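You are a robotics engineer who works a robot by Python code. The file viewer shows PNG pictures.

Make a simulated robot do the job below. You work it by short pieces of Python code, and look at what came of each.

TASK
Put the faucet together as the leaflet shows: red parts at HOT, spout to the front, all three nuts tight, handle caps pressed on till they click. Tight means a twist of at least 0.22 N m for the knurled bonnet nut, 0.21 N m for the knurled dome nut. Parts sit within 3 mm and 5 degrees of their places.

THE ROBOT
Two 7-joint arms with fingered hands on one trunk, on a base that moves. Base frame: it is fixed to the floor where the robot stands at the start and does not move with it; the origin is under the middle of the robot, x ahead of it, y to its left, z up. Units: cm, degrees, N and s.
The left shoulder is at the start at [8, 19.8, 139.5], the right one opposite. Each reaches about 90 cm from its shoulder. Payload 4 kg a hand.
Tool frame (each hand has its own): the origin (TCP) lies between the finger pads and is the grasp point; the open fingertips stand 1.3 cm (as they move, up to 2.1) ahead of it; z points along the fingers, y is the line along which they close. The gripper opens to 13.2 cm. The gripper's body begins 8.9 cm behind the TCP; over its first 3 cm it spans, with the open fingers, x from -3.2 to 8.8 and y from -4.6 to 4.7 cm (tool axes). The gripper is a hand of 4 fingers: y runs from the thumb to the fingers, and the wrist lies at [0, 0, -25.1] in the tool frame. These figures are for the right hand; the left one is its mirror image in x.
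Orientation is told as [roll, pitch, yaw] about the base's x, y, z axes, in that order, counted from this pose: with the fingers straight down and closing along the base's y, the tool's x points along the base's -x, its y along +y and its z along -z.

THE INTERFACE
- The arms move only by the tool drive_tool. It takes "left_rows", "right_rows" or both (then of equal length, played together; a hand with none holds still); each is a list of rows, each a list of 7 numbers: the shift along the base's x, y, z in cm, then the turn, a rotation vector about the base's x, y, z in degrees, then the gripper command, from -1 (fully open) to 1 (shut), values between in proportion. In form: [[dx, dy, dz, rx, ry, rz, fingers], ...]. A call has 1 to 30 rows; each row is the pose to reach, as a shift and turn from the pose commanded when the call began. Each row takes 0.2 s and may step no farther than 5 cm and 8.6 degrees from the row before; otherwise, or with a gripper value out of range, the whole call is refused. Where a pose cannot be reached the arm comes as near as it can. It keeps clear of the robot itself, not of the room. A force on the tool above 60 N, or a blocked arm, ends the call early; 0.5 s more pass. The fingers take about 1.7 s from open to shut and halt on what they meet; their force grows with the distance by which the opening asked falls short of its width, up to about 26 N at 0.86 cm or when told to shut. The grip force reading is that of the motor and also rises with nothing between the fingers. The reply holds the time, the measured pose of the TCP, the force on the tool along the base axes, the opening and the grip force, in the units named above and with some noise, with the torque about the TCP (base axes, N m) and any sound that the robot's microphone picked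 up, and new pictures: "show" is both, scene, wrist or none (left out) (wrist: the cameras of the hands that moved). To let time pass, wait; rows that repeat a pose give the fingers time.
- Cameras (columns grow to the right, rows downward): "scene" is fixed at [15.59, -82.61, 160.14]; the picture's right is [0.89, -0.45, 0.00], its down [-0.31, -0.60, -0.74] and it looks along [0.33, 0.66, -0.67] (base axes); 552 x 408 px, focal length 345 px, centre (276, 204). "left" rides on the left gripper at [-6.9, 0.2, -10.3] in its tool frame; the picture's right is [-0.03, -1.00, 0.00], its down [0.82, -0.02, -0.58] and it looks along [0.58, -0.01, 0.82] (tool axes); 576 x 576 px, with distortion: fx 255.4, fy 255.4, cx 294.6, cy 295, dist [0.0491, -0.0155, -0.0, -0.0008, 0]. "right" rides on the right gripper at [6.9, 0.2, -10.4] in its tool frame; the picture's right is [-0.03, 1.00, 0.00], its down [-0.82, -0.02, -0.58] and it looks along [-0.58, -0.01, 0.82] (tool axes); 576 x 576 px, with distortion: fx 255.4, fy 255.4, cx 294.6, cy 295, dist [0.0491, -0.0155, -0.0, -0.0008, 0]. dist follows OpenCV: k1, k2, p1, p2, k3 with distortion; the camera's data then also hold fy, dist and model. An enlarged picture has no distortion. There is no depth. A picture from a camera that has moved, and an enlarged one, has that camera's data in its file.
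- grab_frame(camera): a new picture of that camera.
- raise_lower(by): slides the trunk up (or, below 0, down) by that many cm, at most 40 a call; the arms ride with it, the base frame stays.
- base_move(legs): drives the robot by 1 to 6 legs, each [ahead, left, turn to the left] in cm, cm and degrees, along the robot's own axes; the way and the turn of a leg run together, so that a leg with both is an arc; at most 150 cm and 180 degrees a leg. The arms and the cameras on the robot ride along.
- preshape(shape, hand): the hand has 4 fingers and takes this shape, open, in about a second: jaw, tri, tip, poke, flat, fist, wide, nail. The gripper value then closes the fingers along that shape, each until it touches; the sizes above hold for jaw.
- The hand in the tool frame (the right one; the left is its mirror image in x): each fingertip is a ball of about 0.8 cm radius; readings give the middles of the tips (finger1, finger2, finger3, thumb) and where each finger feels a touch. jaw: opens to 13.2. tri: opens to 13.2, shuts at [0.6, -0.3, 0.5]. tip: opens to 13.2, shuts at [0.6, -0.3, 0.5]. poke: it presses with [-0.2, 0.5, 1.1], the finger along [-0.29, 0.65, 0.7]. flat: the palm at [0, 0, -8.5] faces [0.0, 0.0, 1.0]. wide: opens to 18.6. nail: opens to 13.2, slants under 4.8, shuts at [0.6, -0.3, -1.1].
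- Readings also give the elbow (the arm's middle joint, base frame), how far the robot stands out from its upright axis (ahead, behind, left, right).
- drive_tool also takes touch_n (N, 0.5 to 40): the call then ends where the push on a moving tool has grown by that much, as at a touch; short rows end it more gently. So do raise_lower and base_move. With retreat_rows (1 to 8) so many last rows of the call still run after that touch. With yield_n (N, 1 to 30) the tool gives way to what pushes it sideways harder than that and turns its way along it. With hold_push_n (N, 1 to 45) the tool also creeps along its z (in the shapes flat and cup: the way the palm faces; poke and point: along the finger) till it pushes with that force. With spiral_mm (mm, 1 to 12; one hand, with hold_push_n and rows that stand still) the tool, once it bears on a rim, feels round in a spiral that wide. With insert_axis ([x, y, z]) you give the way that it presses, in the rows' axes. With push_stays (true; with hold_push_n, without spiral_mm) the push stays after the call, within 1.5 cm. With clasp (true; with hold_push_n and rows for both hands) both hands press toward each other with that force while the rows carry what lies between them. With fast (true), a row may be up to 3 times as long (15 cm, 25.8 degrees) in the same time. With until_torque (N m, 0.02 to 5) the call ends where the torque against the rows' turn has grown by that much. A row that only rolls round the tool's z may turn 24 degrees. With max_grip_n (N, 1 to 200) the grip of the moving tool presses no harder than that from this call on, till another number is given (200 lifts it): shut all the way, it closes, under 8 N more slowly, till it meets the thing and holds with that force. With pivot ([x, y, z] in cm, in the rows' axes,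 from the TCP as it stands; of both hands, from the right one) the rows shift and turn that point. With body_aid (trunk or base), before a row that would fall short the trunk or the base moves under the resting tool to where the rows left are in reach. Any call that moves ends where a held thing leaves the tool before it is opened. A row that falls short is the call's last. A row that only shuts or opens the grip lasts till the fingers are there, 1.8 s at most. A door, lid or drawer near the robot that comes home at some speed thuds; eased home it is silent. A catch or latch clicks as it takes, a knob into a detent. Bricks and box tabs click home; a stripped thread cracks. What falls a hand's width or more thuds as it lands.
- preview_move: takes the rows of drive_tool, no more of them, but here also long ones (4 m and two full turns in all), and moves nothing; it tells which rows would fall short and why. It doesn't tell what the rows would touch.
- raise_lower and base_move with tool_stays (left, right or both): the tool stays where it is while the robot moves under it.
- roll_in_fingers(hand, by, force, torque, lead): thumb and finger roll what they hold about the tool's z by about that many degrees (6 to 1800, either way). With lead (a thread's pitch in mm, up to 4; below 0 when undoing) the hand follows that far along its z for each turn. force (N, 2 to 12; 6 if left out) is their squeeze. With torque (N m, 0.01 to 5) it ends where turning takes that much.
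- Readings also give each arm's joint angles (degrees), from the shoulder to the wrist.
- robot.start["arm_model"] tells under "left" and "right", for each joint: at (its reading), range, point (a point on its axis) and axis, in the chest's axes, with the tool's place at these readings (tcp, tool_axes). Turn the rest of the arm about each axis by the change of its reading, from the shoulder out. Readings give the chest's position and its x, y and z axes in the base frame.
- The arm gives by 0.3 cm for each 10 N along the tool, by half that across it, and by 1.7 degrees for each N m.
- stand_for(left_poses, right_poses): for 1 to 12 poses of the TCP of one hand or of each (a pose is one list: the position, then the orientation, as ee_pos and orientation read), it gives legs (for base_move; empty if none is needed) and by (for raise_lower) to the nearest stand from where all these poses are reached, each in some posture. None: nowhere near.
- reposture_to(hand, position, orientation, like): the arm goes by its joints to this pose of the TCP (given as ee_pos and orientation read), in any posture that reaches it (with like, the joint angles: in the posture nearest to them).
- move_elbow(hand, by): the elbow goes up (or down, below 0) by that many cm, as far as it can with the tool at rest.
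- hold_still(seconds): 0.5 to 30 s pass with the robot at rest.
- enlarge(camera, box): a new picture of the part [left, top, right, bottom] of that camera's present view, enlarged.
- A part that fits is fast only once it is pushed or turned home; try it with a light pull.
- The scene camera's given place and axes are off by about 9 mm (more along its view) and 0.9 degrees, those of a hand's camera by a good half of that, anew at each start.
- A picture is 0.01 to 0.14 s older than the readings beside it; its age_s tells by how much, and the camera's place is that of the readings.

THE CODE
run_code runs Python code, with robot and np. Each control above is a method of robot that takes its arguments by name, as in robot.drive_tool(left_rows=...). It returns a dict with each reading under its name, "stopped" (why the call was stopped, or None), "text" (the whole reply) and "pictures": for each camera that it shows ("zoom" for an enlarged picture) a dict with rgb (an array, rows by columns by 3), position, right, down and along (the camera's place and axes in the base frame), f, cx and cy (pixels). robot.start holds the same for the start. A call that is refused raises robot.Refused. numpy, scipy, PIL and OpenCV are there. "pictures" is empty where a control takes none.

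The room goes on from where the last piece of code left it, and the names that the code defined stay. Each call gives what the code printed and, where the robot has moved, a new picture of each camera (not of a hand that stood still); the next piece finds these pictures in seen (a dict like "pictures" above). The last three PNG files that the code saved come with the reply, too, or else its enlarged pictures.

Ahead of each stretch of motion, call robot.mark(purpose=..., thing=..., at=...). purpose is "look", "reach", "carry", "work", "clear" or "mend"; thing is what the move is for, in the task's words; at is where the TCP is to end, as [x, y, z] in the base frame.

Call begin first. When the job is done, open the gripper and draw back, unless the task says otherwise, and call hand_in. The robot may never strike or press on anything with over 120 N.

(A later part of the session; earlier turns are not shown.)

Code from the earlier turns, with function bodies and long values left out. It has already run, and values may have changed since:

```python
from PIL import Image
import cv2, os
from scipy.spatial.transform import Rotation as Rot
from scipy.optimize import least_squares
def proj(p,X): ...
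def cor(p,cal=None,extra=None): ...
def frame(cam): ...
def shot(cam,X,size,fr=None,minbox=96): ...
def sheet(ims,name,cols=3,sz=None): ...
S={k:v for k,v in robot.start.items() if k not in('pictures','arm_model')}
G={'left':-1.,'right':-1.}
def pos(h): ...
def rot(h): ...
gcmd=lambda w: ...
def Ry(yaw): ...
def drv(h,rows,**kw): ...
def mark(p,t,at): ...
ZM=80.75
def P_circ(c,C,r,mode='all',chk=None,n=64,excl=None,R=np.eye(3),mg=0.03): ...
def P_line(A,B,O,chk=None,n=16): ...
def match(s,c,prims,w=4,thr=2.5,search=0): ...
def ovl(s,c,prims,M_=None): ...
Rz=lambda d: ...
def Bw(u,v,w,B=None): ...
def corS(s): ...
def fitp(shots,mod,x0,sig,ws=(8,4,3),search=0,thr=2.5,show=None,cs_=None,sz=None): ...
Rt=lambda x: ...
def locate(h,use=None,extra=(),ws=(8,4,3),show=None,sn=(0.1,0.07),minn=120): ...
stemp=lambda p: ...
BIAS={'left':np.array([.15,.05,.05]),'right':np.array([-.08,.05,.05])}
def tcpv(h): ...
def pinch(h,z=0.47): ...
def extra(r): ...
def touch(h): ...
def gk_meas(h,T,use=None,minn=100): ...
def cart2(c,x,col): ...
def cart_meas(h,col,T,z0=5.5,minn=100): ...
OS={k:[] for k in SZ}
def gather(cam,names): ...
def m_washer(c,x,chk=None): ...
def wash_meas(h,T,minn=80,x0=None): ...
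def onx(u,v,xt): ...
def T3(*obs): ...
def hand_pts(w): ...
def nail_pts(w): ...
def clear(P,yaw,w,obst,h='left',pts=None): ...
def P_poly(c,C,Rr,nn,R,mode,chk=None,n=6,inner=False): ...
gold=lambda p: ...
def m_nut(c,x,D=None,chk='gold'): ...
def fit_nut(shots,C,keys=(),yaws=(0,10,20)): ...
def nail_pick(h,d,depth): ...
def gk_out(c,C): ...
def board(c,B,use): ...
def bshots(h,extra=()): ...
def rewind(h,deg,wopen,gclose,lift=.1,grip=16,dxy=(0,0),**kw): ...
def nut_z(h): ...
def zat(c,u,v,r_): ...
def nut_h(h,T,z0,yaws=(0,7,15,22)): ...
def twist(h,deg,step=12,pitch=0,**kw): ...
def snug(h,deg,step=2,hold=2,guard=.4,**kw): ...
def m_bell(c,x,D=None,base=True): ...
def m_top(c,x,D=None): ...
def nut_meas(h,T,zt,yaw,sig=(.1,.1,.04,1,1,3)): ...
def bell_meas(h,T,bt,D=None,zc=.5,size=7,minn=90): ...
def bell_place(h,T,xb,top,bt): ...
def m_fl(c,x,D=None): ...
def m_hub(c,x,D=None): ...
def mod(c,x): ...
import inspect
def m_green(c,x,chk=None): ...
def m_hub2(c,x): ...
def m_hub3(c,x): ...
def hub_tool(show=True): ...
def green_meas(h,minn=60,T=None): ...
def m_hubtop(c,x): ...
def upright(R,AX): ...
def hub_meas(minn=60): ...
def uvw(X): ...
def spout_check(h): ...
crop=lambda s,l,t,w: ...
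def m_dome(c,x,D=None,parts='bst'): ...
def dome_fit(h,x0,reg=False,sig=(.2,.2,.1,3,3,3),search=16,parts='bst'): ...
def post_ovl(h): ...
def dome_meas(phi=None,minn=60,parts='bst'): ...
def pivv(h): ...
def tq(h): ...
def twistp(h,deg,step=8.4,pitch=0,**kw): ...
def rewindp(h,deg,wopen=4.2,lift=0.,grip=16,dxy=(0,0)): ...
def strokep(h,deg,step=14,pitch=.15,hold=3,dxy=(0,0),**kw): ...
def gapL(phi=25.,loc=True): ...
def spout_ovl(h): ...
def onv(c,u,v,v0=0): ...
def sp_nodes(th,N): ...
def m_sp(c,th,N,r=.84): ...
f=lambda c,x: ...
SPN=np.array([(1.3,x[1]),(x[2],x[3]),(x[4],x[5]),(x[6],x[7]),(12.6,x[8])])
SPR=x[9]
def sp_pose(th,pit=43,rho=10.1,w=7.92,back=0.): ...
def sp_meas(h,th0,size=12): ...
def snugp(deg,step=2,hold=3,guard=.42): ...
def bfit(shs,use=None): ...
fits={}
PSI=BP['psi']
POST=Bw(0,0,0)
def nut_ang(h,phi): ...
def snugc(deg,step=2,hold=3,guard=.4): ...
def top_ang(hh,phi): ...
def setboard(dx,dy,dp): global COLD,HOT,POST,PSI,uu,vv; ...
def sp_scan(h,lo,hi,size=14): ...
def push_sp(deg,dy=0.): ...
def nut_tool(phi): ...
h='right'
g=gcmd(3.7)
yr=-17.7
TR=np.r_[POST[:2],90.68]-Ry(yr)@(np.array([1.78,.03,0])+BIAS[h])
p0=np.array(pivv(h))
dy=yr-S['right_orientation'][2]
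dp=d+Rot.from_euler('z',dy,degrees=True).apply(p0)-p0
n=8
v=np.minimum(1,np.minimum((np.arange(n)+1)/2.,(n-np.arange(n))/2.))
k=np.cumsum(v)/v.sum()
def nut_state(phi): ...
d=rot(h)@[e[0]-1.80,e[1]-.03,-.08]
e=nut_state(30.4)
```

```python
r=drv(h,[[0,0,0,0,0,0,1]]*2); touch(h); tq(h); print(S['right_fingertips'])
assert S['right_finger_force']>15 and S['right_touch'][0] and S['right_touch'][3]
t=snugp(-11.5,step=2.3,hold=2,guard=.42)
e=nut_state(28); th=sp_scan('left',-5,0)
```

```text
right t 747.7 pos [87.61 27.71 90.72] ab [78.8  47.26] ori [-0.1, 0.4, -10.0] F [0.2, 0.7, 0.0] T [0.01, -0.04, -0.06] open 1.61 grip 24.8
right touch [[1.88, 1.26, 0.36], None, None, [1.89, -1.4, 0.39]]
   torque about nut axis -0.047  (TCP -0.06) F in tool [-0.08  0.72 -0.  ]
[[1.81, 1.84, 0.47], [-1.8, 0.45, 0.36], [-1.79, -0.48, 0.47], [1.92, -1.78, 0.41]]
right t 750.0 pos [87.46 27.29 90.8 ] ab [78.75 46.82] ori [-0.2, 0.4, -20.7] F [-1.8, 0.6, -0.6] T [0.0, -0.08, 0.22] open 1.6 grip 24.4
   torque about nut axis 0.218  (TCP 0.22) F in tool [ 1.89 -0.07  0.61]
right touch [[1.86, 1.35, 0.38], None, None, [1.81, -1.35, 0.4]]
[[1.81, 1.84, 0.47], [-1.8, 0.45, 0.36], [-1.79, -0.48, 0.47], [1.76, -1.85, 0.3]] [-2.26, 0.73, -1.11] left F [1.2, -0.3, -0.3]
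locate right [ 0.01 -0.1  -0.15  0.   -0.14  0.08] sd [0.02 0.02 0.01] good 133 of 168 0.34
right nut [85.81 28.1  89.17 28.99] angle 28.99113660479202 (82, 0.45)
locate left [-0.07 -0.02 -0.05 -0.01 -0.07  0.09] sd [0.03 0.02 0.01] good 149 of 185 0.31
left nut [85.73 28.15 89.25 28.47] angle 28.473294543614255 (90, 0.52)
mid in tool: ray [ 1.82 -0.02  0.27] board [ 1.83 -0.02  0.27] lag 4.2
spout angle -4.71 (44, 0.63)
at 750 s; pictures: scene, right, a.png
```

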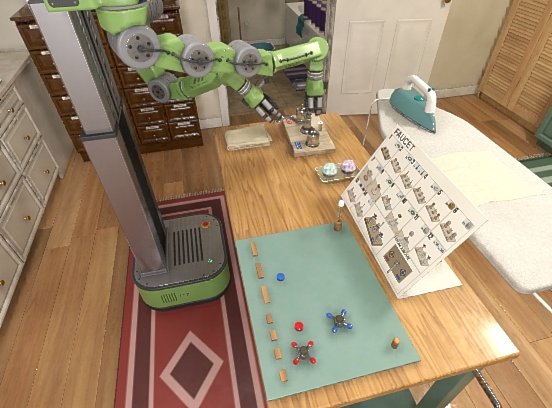

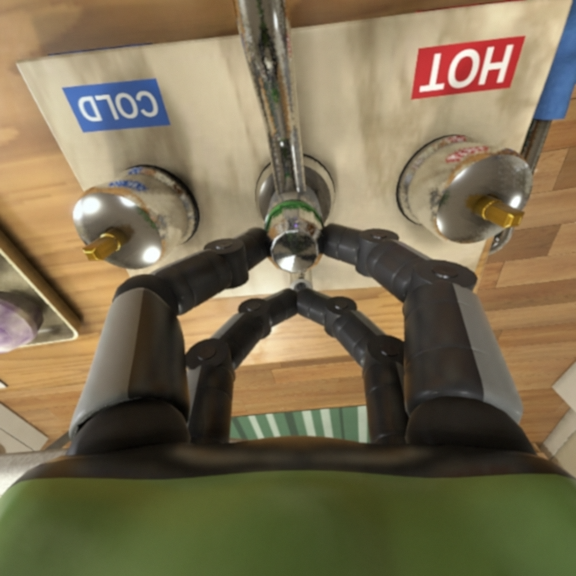

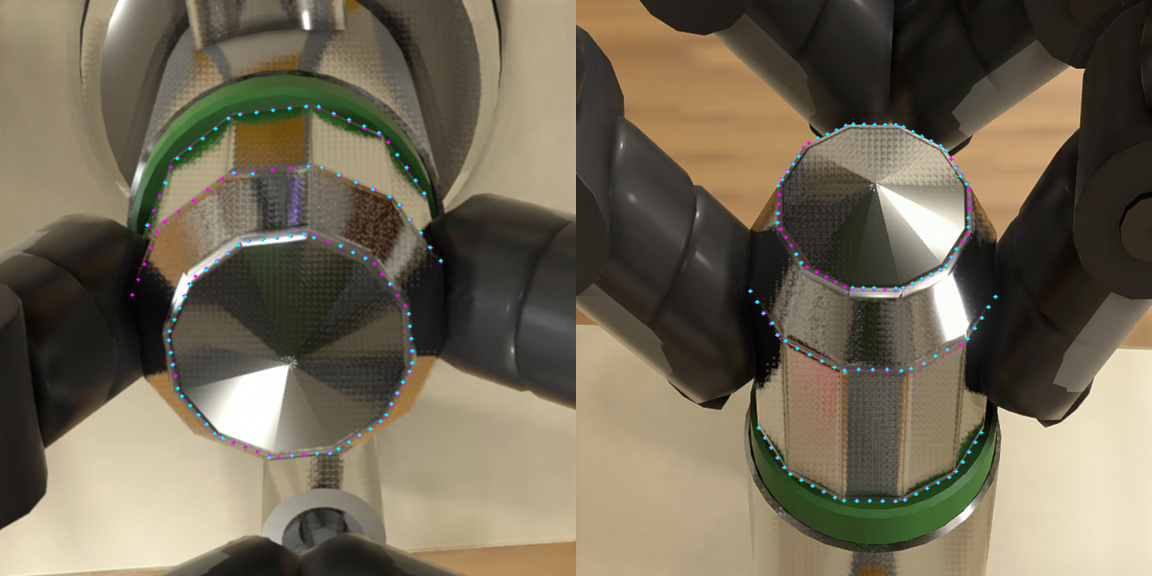

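```python
ref=shot('left',Bw(0,0,8.2),5)
t=snugp(-4,step=2,hold=2,guard=.3)
new=shot('left',Bw(0,0,8.2),5)
e=nut_state(27); th=sp_scan('left',-5,0)
sheet([np.r_[ref['rgb'][330:440],new['rgb'][330:440]]],'b.png',1,1152)
```

```text
right t 751.3 pos [87.6  27.23 90.8 ] ab [78.9  46.79] ori [-0.1, 0.5, -24.6] F [-1.5, 2.7, 0.2] T [0.04, -0.06, 0.28] open 1.62 grip 24.7
   torque about nut axis 0.312  (TCP 0.28) F in tool [ 2.49  1.83 -0.18]
right touch [[1.82, 1.26, 0.41], None, None, [1.75, -1.43, 0.46]]
[[1.81, 1.84, 0.47], [-1.8, 0.45, 0.36], [-1.79, -0.48, 0.47], [1.63, -1.9, 0.36]] [-1.92, 1.66, -0.41] left F [-0.5, 0.7, -0.5]
locate right [ 0.05 -0.14  0.08 -0.02 -0.08  0.08] sd [0.02 0.02 0.01] good 125 of 172 0.23
right nut [85.79 28.12 89.29 27.54] angle 27.53858727889894 (69, 0.71)
locate left [-0.07 -0.01 -0.04 -0.   -0.07  0.08] sd [0.03 0.03 0.01] good 143 of 191 0.42
left nut [85.73 28.15 89.25 28.18] angle 28.175218450032894 (88, 0.56)
mid in tool: ray [ 1.82 -0.05  0.28] board [ 1.85 -0.06  0.28] lag 7.8
spout angle -2.45 (60, 0.9)
at 751 s; pictures: scene, right, a.png, b.png
```

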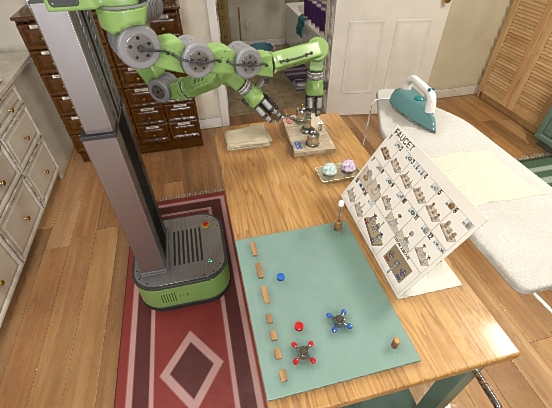

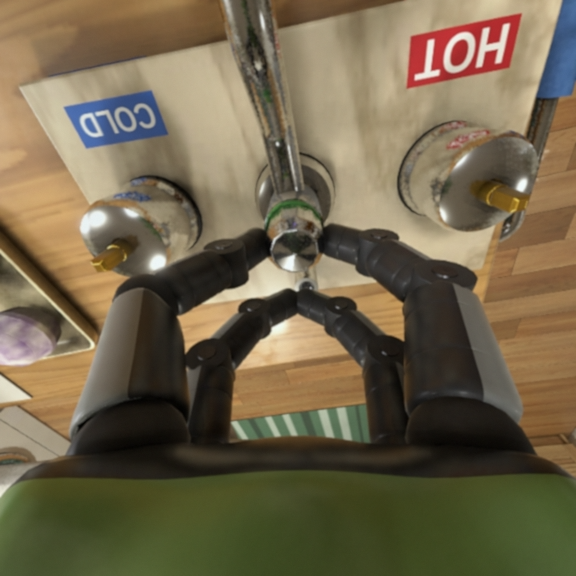

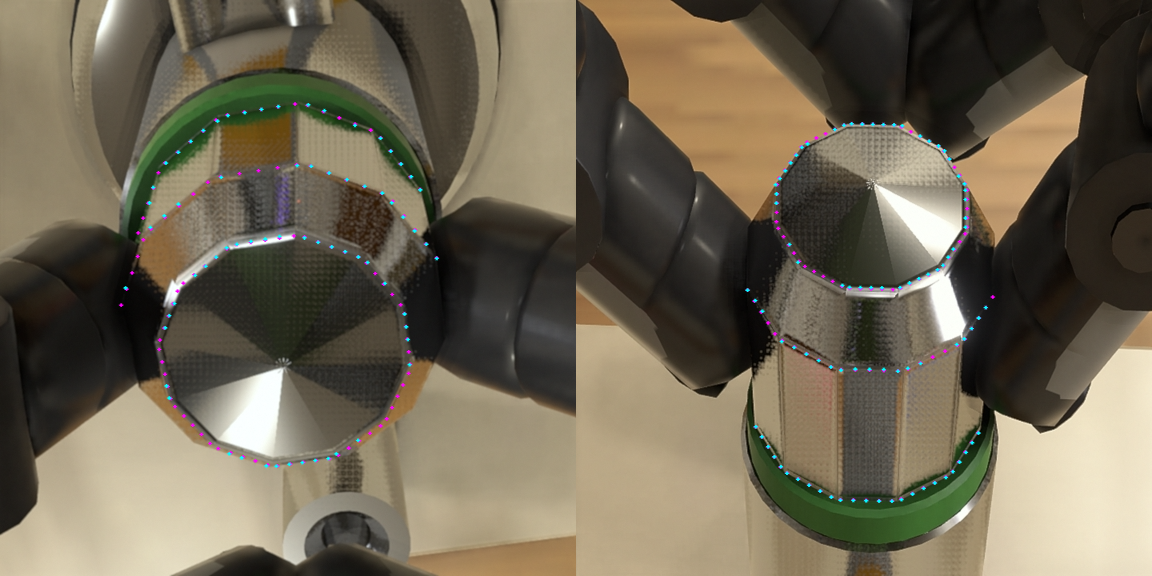

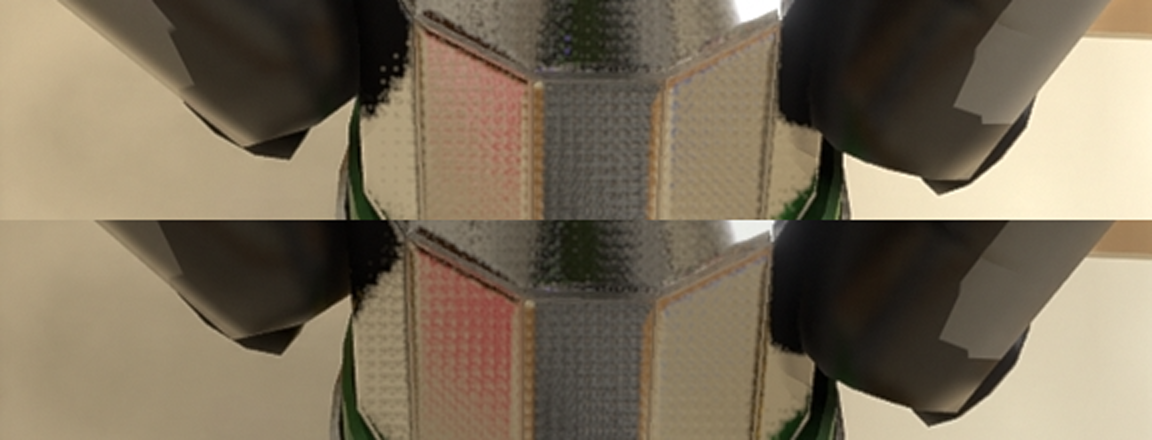

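```python
mark('clear','dome nut',pos(h)+[0,0,5])
g=gcmd(4.2)
r=drv(h,[[0,0,0,0,0,0,g],[0,0,.3,0,0,0,g],[0,0,1.3,0,0,0,g],[0,0,2.8,0,0,0,g],[0,0,4.2,0,0,0,g],[0,0,5,0,0,0,g]])
shs=bshots('left')+bshots('right')+[shot('scene',Bw(0,0,1),20)]
for cam in('left','right','scene'):
    ss=[s for s in shs if s['cam']==cam]; fits[cam]=bfit(ss); print(cam,fits[cam])
ims=[]
for hh in('left','right'):
    locate(hh,minn=40); s=shot(hh,Bw(-10,-.5,7),8); c=corS(s); im=s['rgb'].copy()
    for t,col in((0,(255,255,0)),(-3,(255,0,255))):
        for p in m_sp(c,t,SPN,SPR+.02):
            for u_,v_ in proj(c,p[0]): cv2.circle(im,(int(u_),int(v_)),1,col,-1)
    ims.append(im)
sheet(ims,'a.png',2,800); b1=nut_ang('left',28)
```

```text
right t 754.0 pos [87.52 27.23 95.83] ab [78.83 46.77] ori [-0.1, 0.2, -25.3] F [-0.3, 0.8, -0.5] T [0.01, -0.02, -0.01] open 4.31 grip 0.1
left (array([-0.05, -0.05,  0.13]), array([0.  , 0.01, 0.02]), (181, 0.3))
right (array([ 0.1 , -0.15,  0.08]), array([0.  , 0.01, 0.02]), (170, 0.6))
scene (array([-0.08,  0.04,  0.13]), array([0.02, 0.03, 0.12]), (154, 0.2))
locate left [-0.07 -0.02 -0.05 -0.   -0.07  0.09] sd [0.03 0.03 0.01] good 144 of 182 0.37
locate right [ 0.1  -0.09 -0.13  0.01 -0.06  0.04] sd [0.02 0.02 0.02] good 159 of 179 0.23
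Traceback (most recent call last):
  File "code211", line 9, in <module>
    locate(hh,minn=40); s=shot(hh,Bw(-10,-.5,7),8); c=corS(s); im=s['rgb'].copy()
                                                      ~~~~^^^
  File "code30", line 34, in corS
    def corS(s): return cor(s,extra=STN.get((s['cam'],s['st'] if s['cam']!='scene' else 0)))
                                             ~^^^^^^^
TypeError: 'NoneType' object is not subscriptable
at 754 s; pictures: scene, right, 2793_zoom.png, 2794_zoom.png, 2795_zoom.png
```

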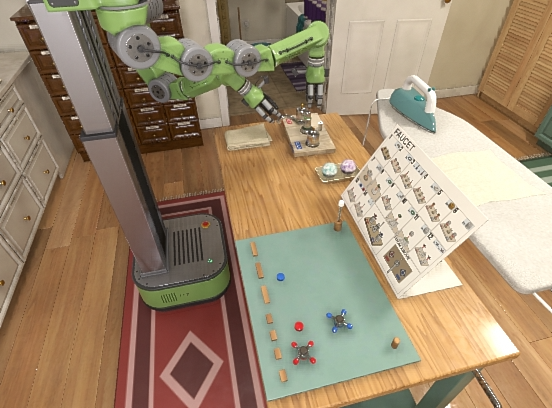

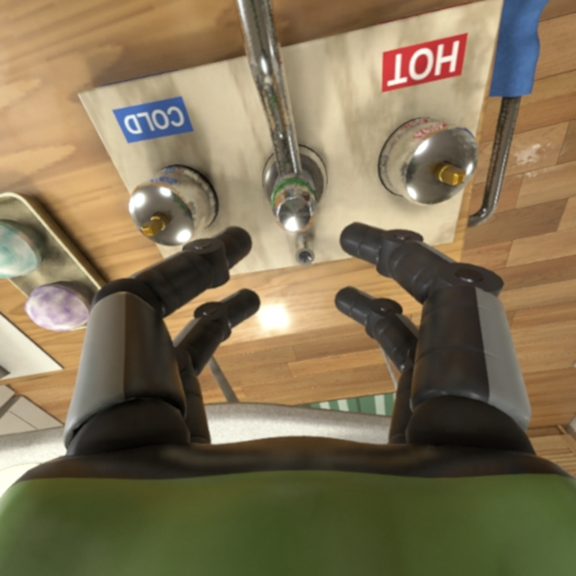

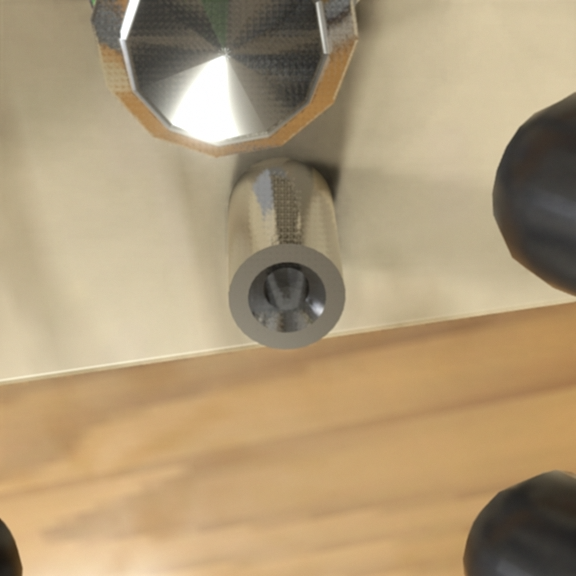

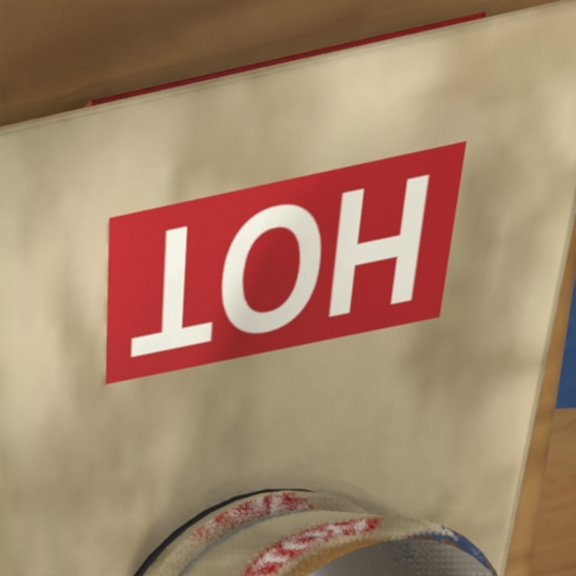

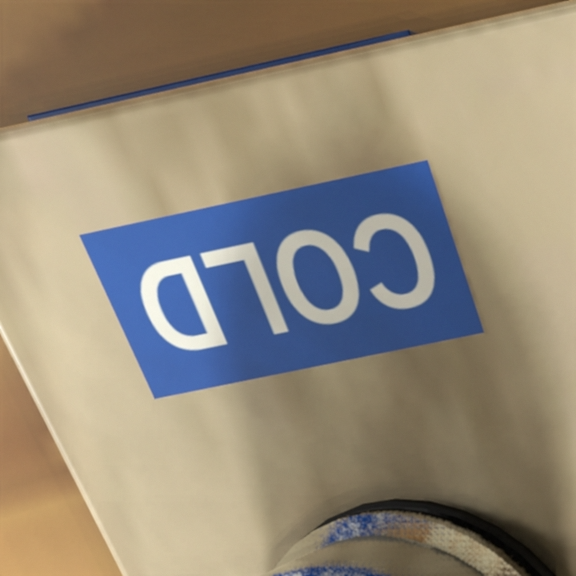

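```python
setboard(-.02,-.02,.12)
locate('left',minn=40); s=shot('left',Bw(-10,-.5,7),8); c=corS(s); im=cv2.resize(s['rgb'],None,fx=2,fy=2,interpolation=cv2.INTER_CUBIC)
for t,col in((0,(255,255,0)),(-3,(255,0,255))):
    for p in m_sp(c,t,SPN,SPR+.02):
        for u_,v_ in proj(c,p[0]): cv2.circle(im,(int(2*u_),int(2*v_)),2,col,-1)
Image.fromarray(im).save('a.png'); b1=nut_ang('left',28); sp_s=s
```

```text
[85.77 28.1  82.34] -17.523340950762375
locate left [-0.03 -0.   -0.05  0.01 -0.05 -0.02] sd [0.03 0.03 0.01] good 146 of 186 0.4
locate left [-0.03 -0.   -0.05  0.   -0.05 -0.01] sd [0.03 0.03 0.01] good 155 of 197 0.38
left nut [85.83 28.11 89.14 29.29] angle 29.286438296712646 (78, 0.39)
at 754 s; pictures: a.png
```

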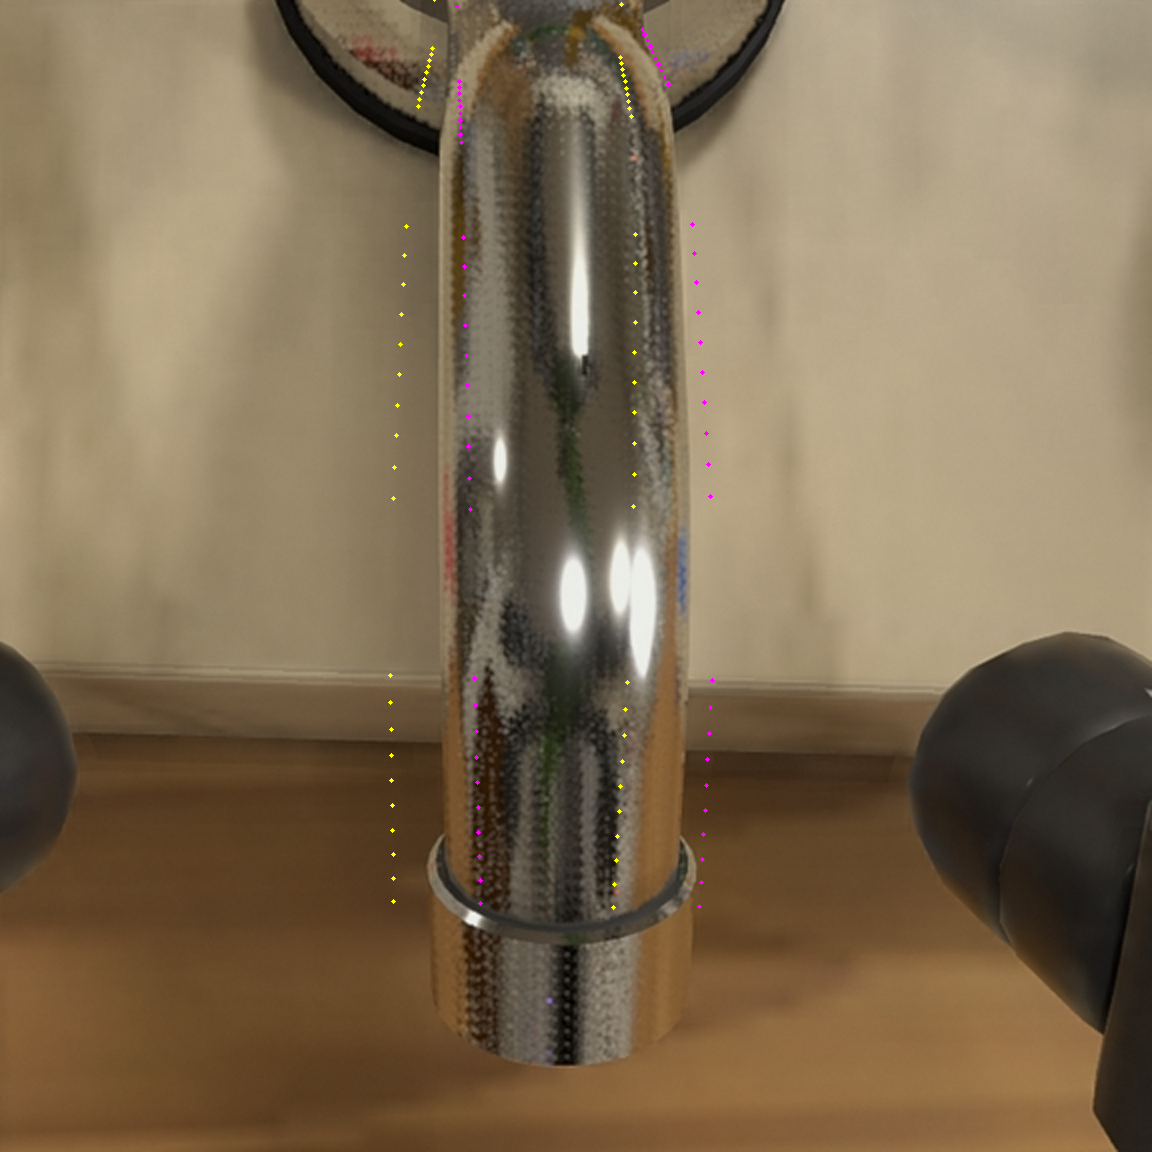

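```python
def lab(ss):
    o=[]
    for i,s in enumerate(ss):
        im=cv2.resize(s['rgb'],(288,288)); cv2.putText(im,'%d %s'%(i,s['cam'][0]),(4,20),0,.7,(255,255,0),2); o.append(im)
    return o
sheet(lab(OS['bh']),'a.png',6); sheet(lab(OS['rh']),'b.png',6)
```

```text
at 754 s; pictures: a.png, b.png
```

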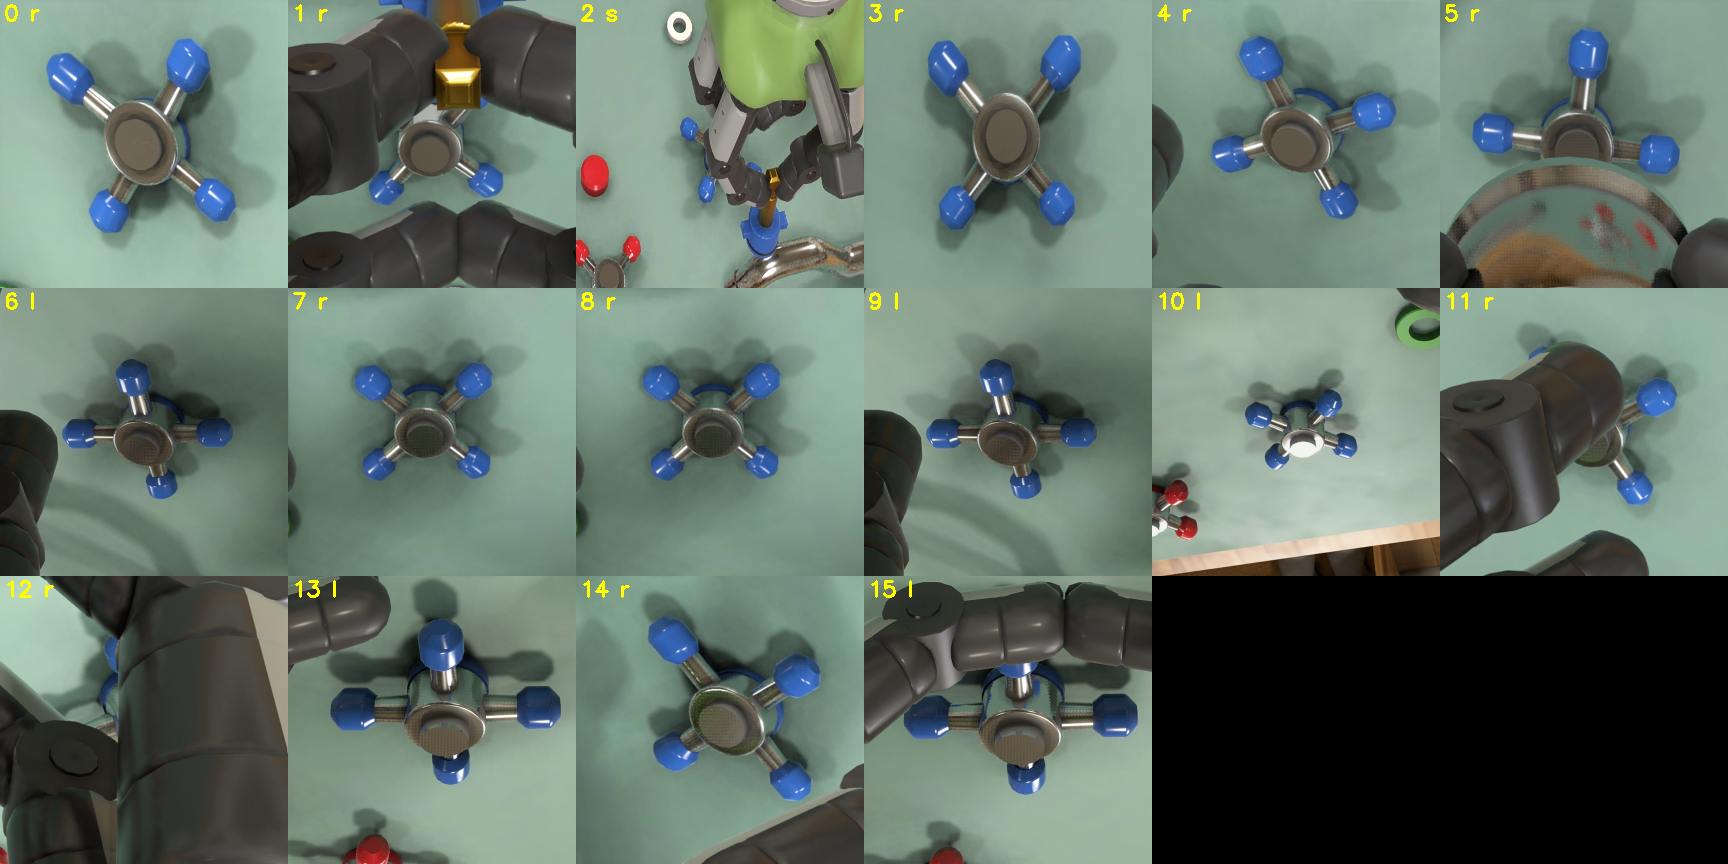

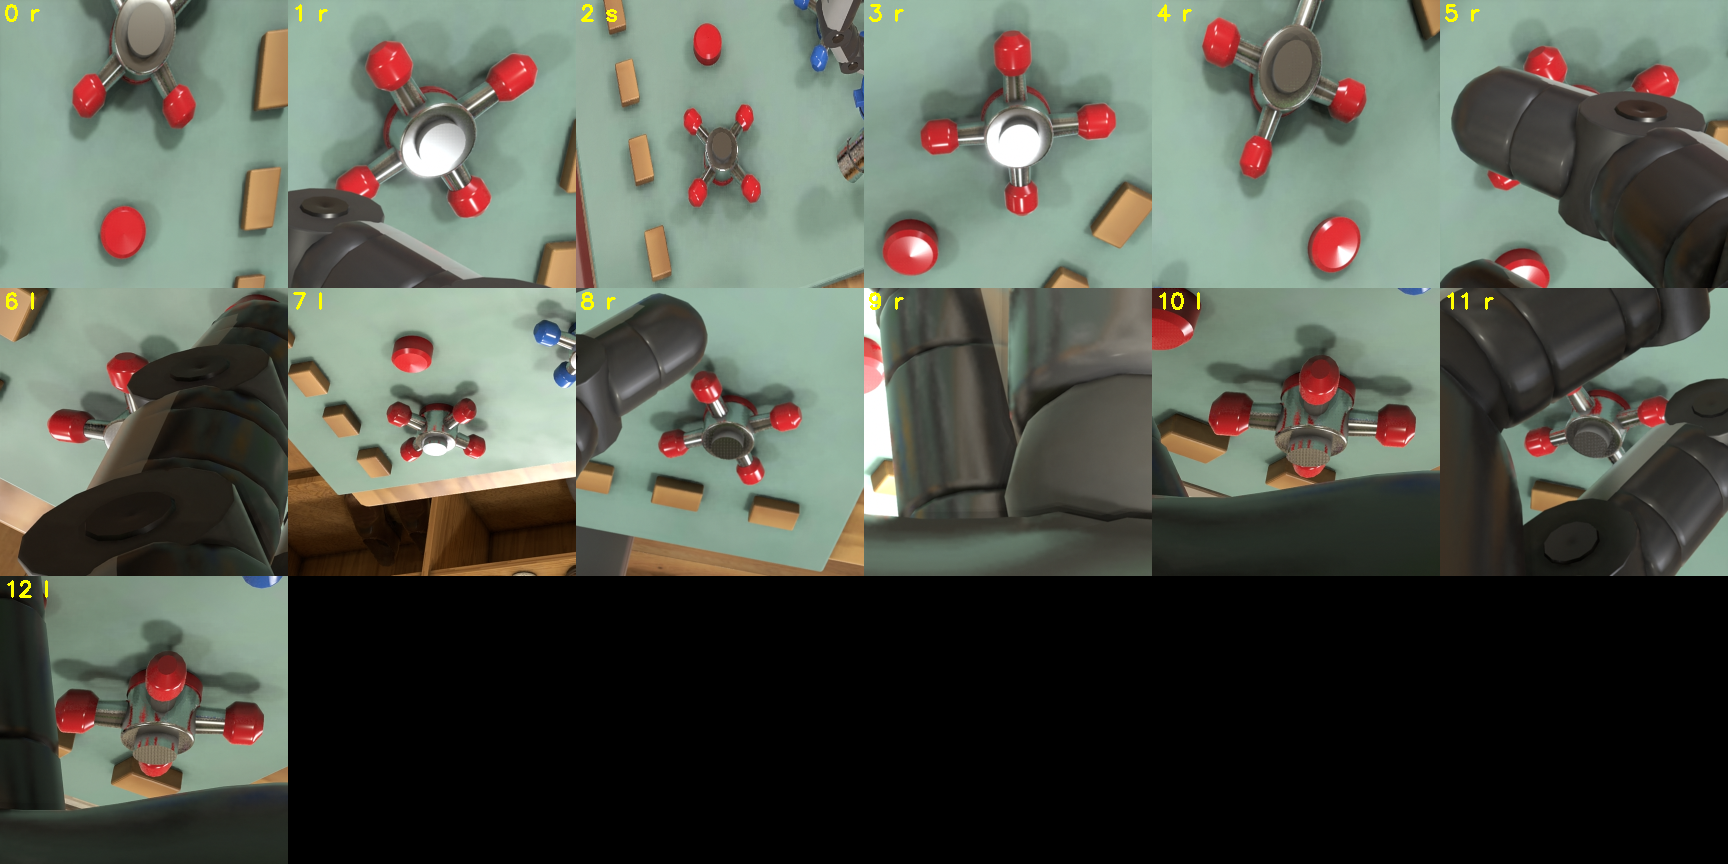

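```python
def blobs(s,col):
    im=s['rgb'].astype(float); R_,G_,B_=im[...,0],im[...,1],im[...,2]
    m=((B_>R_+35)&(B_>G_+18)) if col=='b' else ((R_>G_+55)&(R_>B_+45)&(G_<.55*R_+10))
    m=cv2.morphologyEx(m.astype(np.uint8),cv2.MORPH_OPEN,np.ones((5,5),np.uint8))
    cs_,_=cv2.findContours(m,cv2.RETR_EXTERNAL,cv2.CHAIN_APPROX_NONE); o=[]
    for c_ in cs_:
        hl=cv2.convexHull(c_); A=cv2.contourArea(hl)
        if A>400 and cv2.contourArea(c_)>.8*A:
            M=cv2.moments(hl); o.append((M['m10']/M['m00']+.5,M['m01']/M['m00']+.5,A))
    return np.array(o).reshape(-1,3)
def balls(C,phi,R,hz,tilt=(0,0)):
    Rm=Rt(np.array(tilt,float)); return np.array([np.array(C)+Rm@[R*np.cos(np.radians(phi+90*k)),R*np.sin(np.radians(phi+90*k)),hz] for k in range(4)])
def hfit(ss,col,x0):
    x=np.array(x0,float); B=[blobs(s,col) for s in ss]; cs_=[cor(s) for s in ss]
    for it,th_ in enumerate((70,30,20)):
        A=[]
        for i,(c,b_) in enumerate(zip(cs_,B)):
            P=proj(c,balls([x[0],x[1],ZM],x[2],x[3],x[4]))
            for k in range(4):
                if len(b_):
                    dd=np.linalg.norm(b_[:,:2]-P[k],axis=1); j=dd.argmin()
                    if dd[j]<th_: A.append((i,k,b_[j,:2]))
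        def res(y):
            X=balls([y[0],y[1],ZM],y[2],y[3],y[4]); o=y[5:].reshape(-1,3)
            return np.r_[np.concatenate([(proj(cs_[i],X[k]+o[i])[0]-p)/2 for i,k,p in A]),y[5:]/.1]
        so=least_squares(res,np.r_[x,np.zeros(3*len(ss))],loss='soft_l1'); x=so.x[:5]
    print(col,x,len(A),np.abs(so.fun[:2*len(A)]).mean()*2); return x,so.x[5:].reshape(-1,3)
bs=[OS['bh'][i] for i in(0,3,4,6,7,10,13,14)]; rs=[OS['rh'][i] for i in(1,3,7,8,10,12)]
xb,ob=hfit(bs,'b',[47.77,-51.06,30,3.1,1.7]); xr,orr=hfit(rs,'r',[36.15,-53.64,30,3.1,1.7])
HD=dict(R=xb[3],hz=xb[4],rt=1.2,ht=2.55,rs=.72,hs=3.1,rb=1.3,hb=.05)
def m_handle(c,x,D=None,parts='tsb'):
    D=D or HD; R=Rt(x[3:5]); o=np.array(x[:3]); z=R[:,2]; P=[]
    if 't' in parts: P+=[P_circ(c,o+z*D['ht'],D['rt'],'all',None,R=R)]
    if 's' in parts: P+=[P_circ(c,o+z*D['hs'],D['rs'],'all',None,R=R,n=48)]
    if 'b' in parts: P+=[P_circ(c,o+z*D['hb'],D['rb'],'near',None,R=R,mg=.15)]
    return P
ims=[]
for i in(0,6,7):
    s=bs[i]; c=cor(s); PR=m_handle(c,np.r_[np.r_[xb[:2],ZM]+ob[i],0,0]); ims.append(cv2.resize(ovl(s,c,PR,match(s,c,PR,w=1))[130:450,130:450],(576,576)))
sheet(ims,'a.png',3)
```

```text
b [ 47.87 -51.32  31.47   2.75   1.08] 32 1.143972314439116
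r [ 36.08 -54.06  20.89   2.74   1.16] 23 1.8924488276744622
at 754 s; pictures: a.png
```

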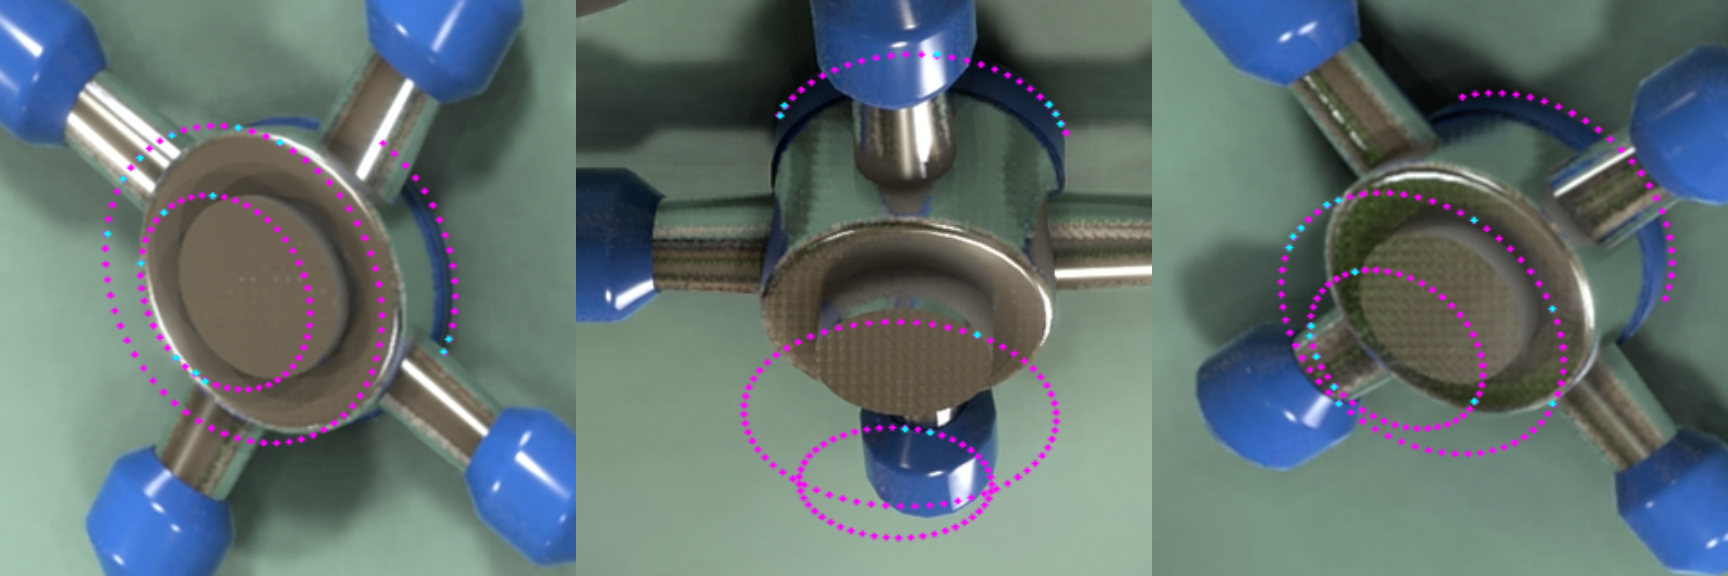

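```python
sel=[0,1,2,4,6,7]
ss=[bs[i] for i in sel]; cs0=[]
for i in sel:
    c=dict(cor(bs[i])); c['position']=c['position']-ob[i]; cs0.append(c)
f=lambda c,x: m_handle(c,[xb[0],xb[1],ZM,0,0],dict(rt=x[0],ht=x[1],rs=x[2],hs=x[3],rb=x[4],hb=.03))
x,sd,q=fitp(ss,f,[1.1,1.6,.68,2.02,1.18],[.1,.2,.06,.2,.1],ws=(10,6,3,2),thr=1.2,cs_=cs0); print(x,sd,q)
HD.update(rt=x[0],ht=x[1],rs=x[2],hs=x[3],rb=x[4],hb=.03,hz=1.1,R=2.75)
sheet([cv2.resize(i[130:450,130:450],(576,576)) for i in fitp.ims],'a.png',3)
```

```text
[1.15 1.69 0.72 2.09 1.25] [0.   0.01 0.   0.01 0.01] (517, 0.64)
at 754 s; pictures: a.png
```

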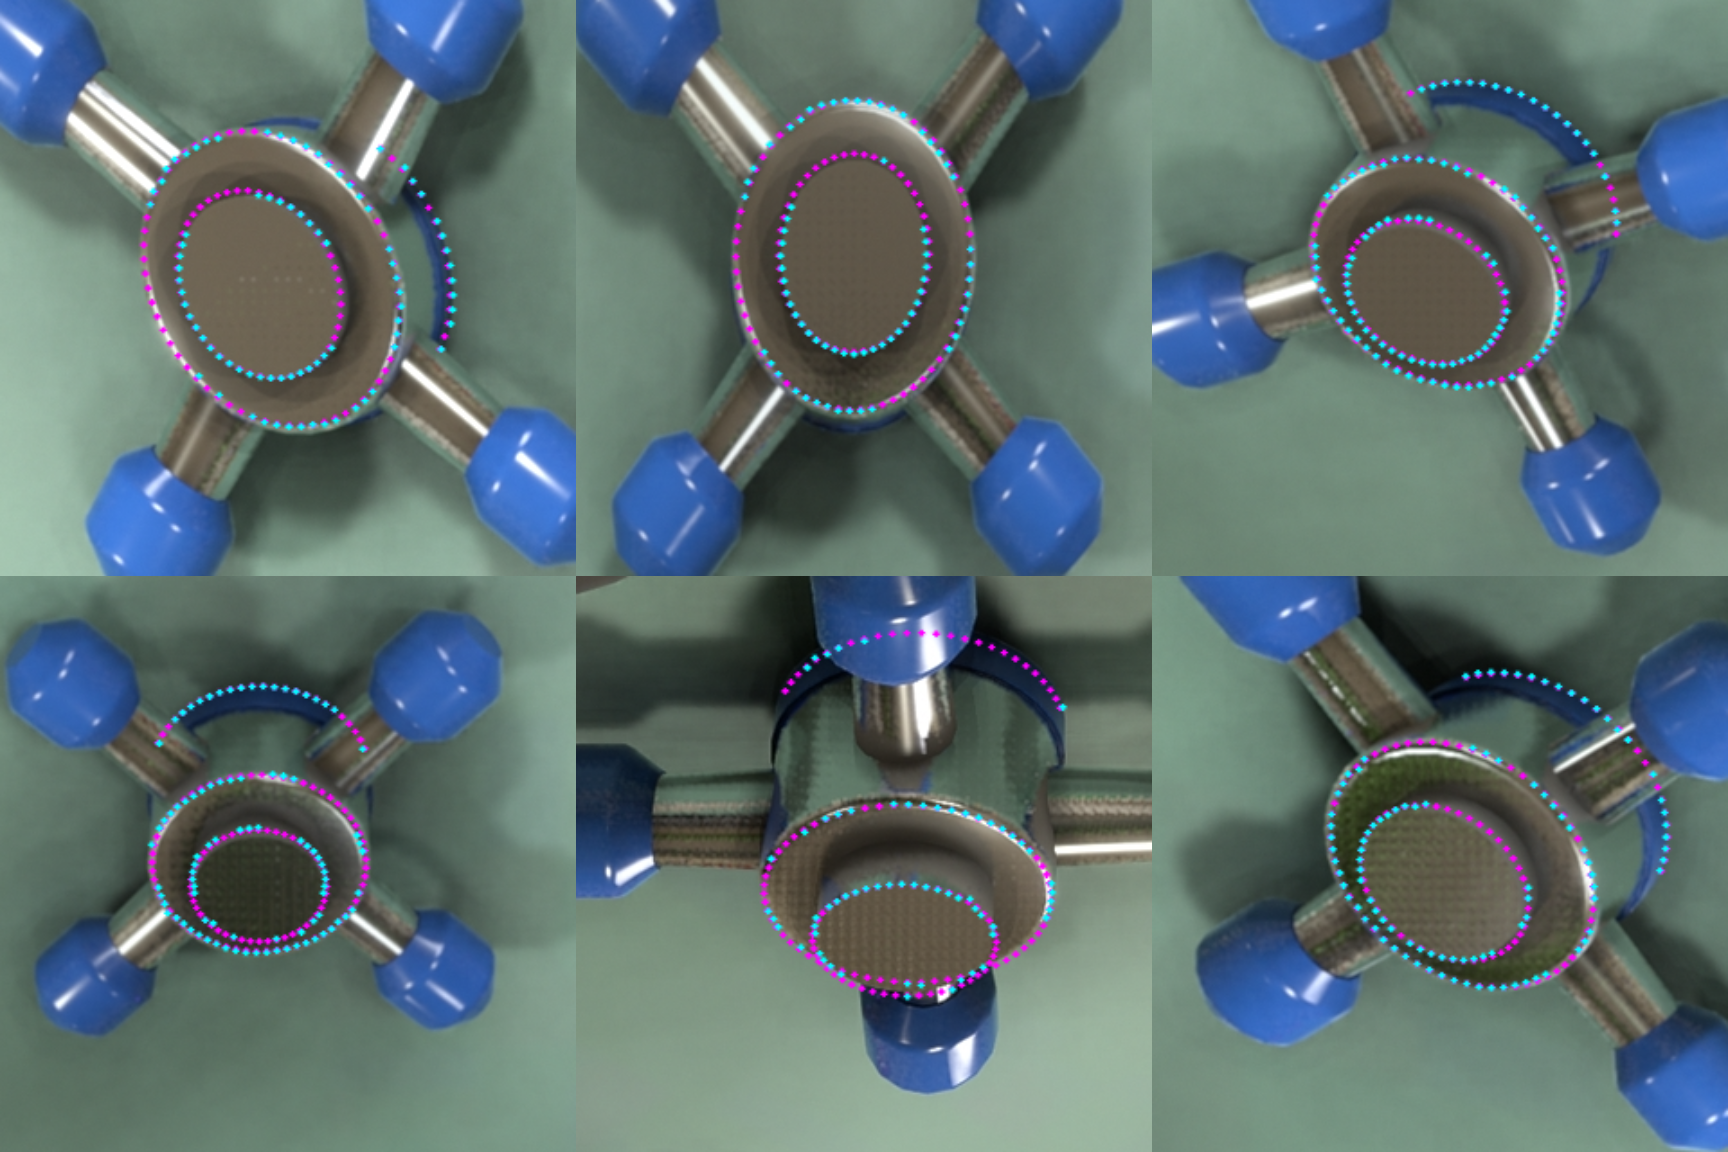

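```python
locate('left',minn=40); locate('right',minn=40)
SS={k:[shot(hh,Bw(0,v,7.0),3.2) for hh in('left','right')] for k,v in(('hot',10.126),('cold',-10.126))}
sheet(SS['hot']+SS['cold'],'a.png',2); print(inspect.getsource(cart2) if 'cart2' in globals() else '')
```

```text
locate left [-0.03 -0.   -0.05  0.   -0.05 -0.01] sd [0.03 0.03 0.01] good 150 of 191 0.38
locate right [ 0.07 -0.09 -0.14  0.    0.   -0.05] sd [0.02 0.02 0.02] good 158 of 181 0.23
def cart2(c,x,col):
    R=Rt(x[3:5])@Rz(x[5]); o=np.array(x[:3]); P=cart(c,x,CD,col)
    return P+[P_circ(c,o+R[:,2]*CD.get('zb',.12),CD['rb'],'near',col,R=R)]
at 754 s; pictures: a.png
```

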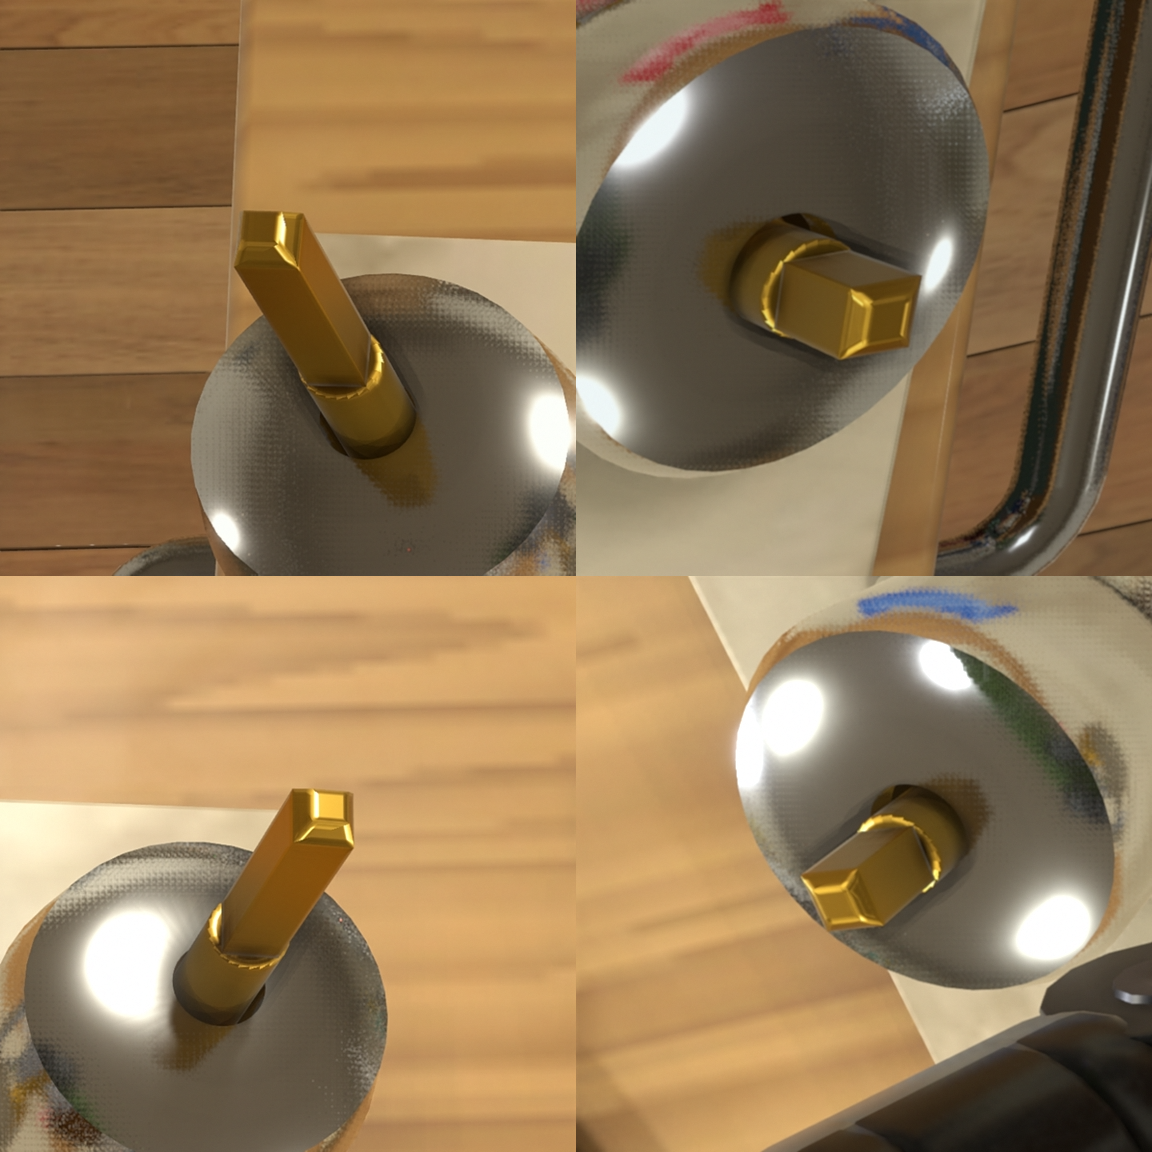

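```python
def m_stem(c,x,hw=.34,ht=.21,ch=.15,L=1.5,top=True):
    # x: u,v,w of the tip centre, yaw relative to the board
    C=Bw(*x[:3]); R=Rz(PSI+x[3]+45); P=[]
    if top: P+=P_poly(c,C,ht*2**.5,4,R,'all',None,n=6)+P_poly(c,C-[0,0,ch],hw*2**.5,4,R,'near',None,n=6)
    V=[C+R@[hw*2**.5*np.cos(a),hw*2**.5*np.sin(a),0] for a in np.arange(4)*np.pi/2]; d=(c['position']-C)[:2]; s_=np.array([-d[1],d[0],0])/np.linalg.norm(d)
    for sg in(1,-1):
        v=max(V,key=lambda v:sg*(v-C)@s_); P.append(P_line(v-[0,0,ch+.05],v-[0,0,L],sg*s_,None,n=12))
    return P
STEM={}; ims=[]
for k,v in(('hot',10.126),('cold',-10.126)):
    x,sd,q=fitp(SS[k],lambda c,x:m_stem(c,x[:4],x[4],x[5],x[6]),[0,v,7.6,0,.34,.21,.15],[.15,.15,.2,5,.02,.04,.05],ws=(8,5,3,2),search=14,thr=1.5); print(k,x,sd,q); STEM[k]=x[:4]
    ims+=[cv2.resize(i[144:432,144:432],(576,576)) for i in fitp.ims]
sheet(ims,'a.png',2)
```

```text
hot [ 0.03 10.1   7.73  1.39  0.34  0.19  0.18] [0.01 0.01 0.01 1.17 0.   0.   0.01] (97, 0.27)
cold [  0.02 -10.09   7.8   -3.64   0.34   0.22   0.16] [0.01 0.01 0.01 1.09 0.   0.   0.01] (99, 0.46)
at 754 s; pictures: a.png
```

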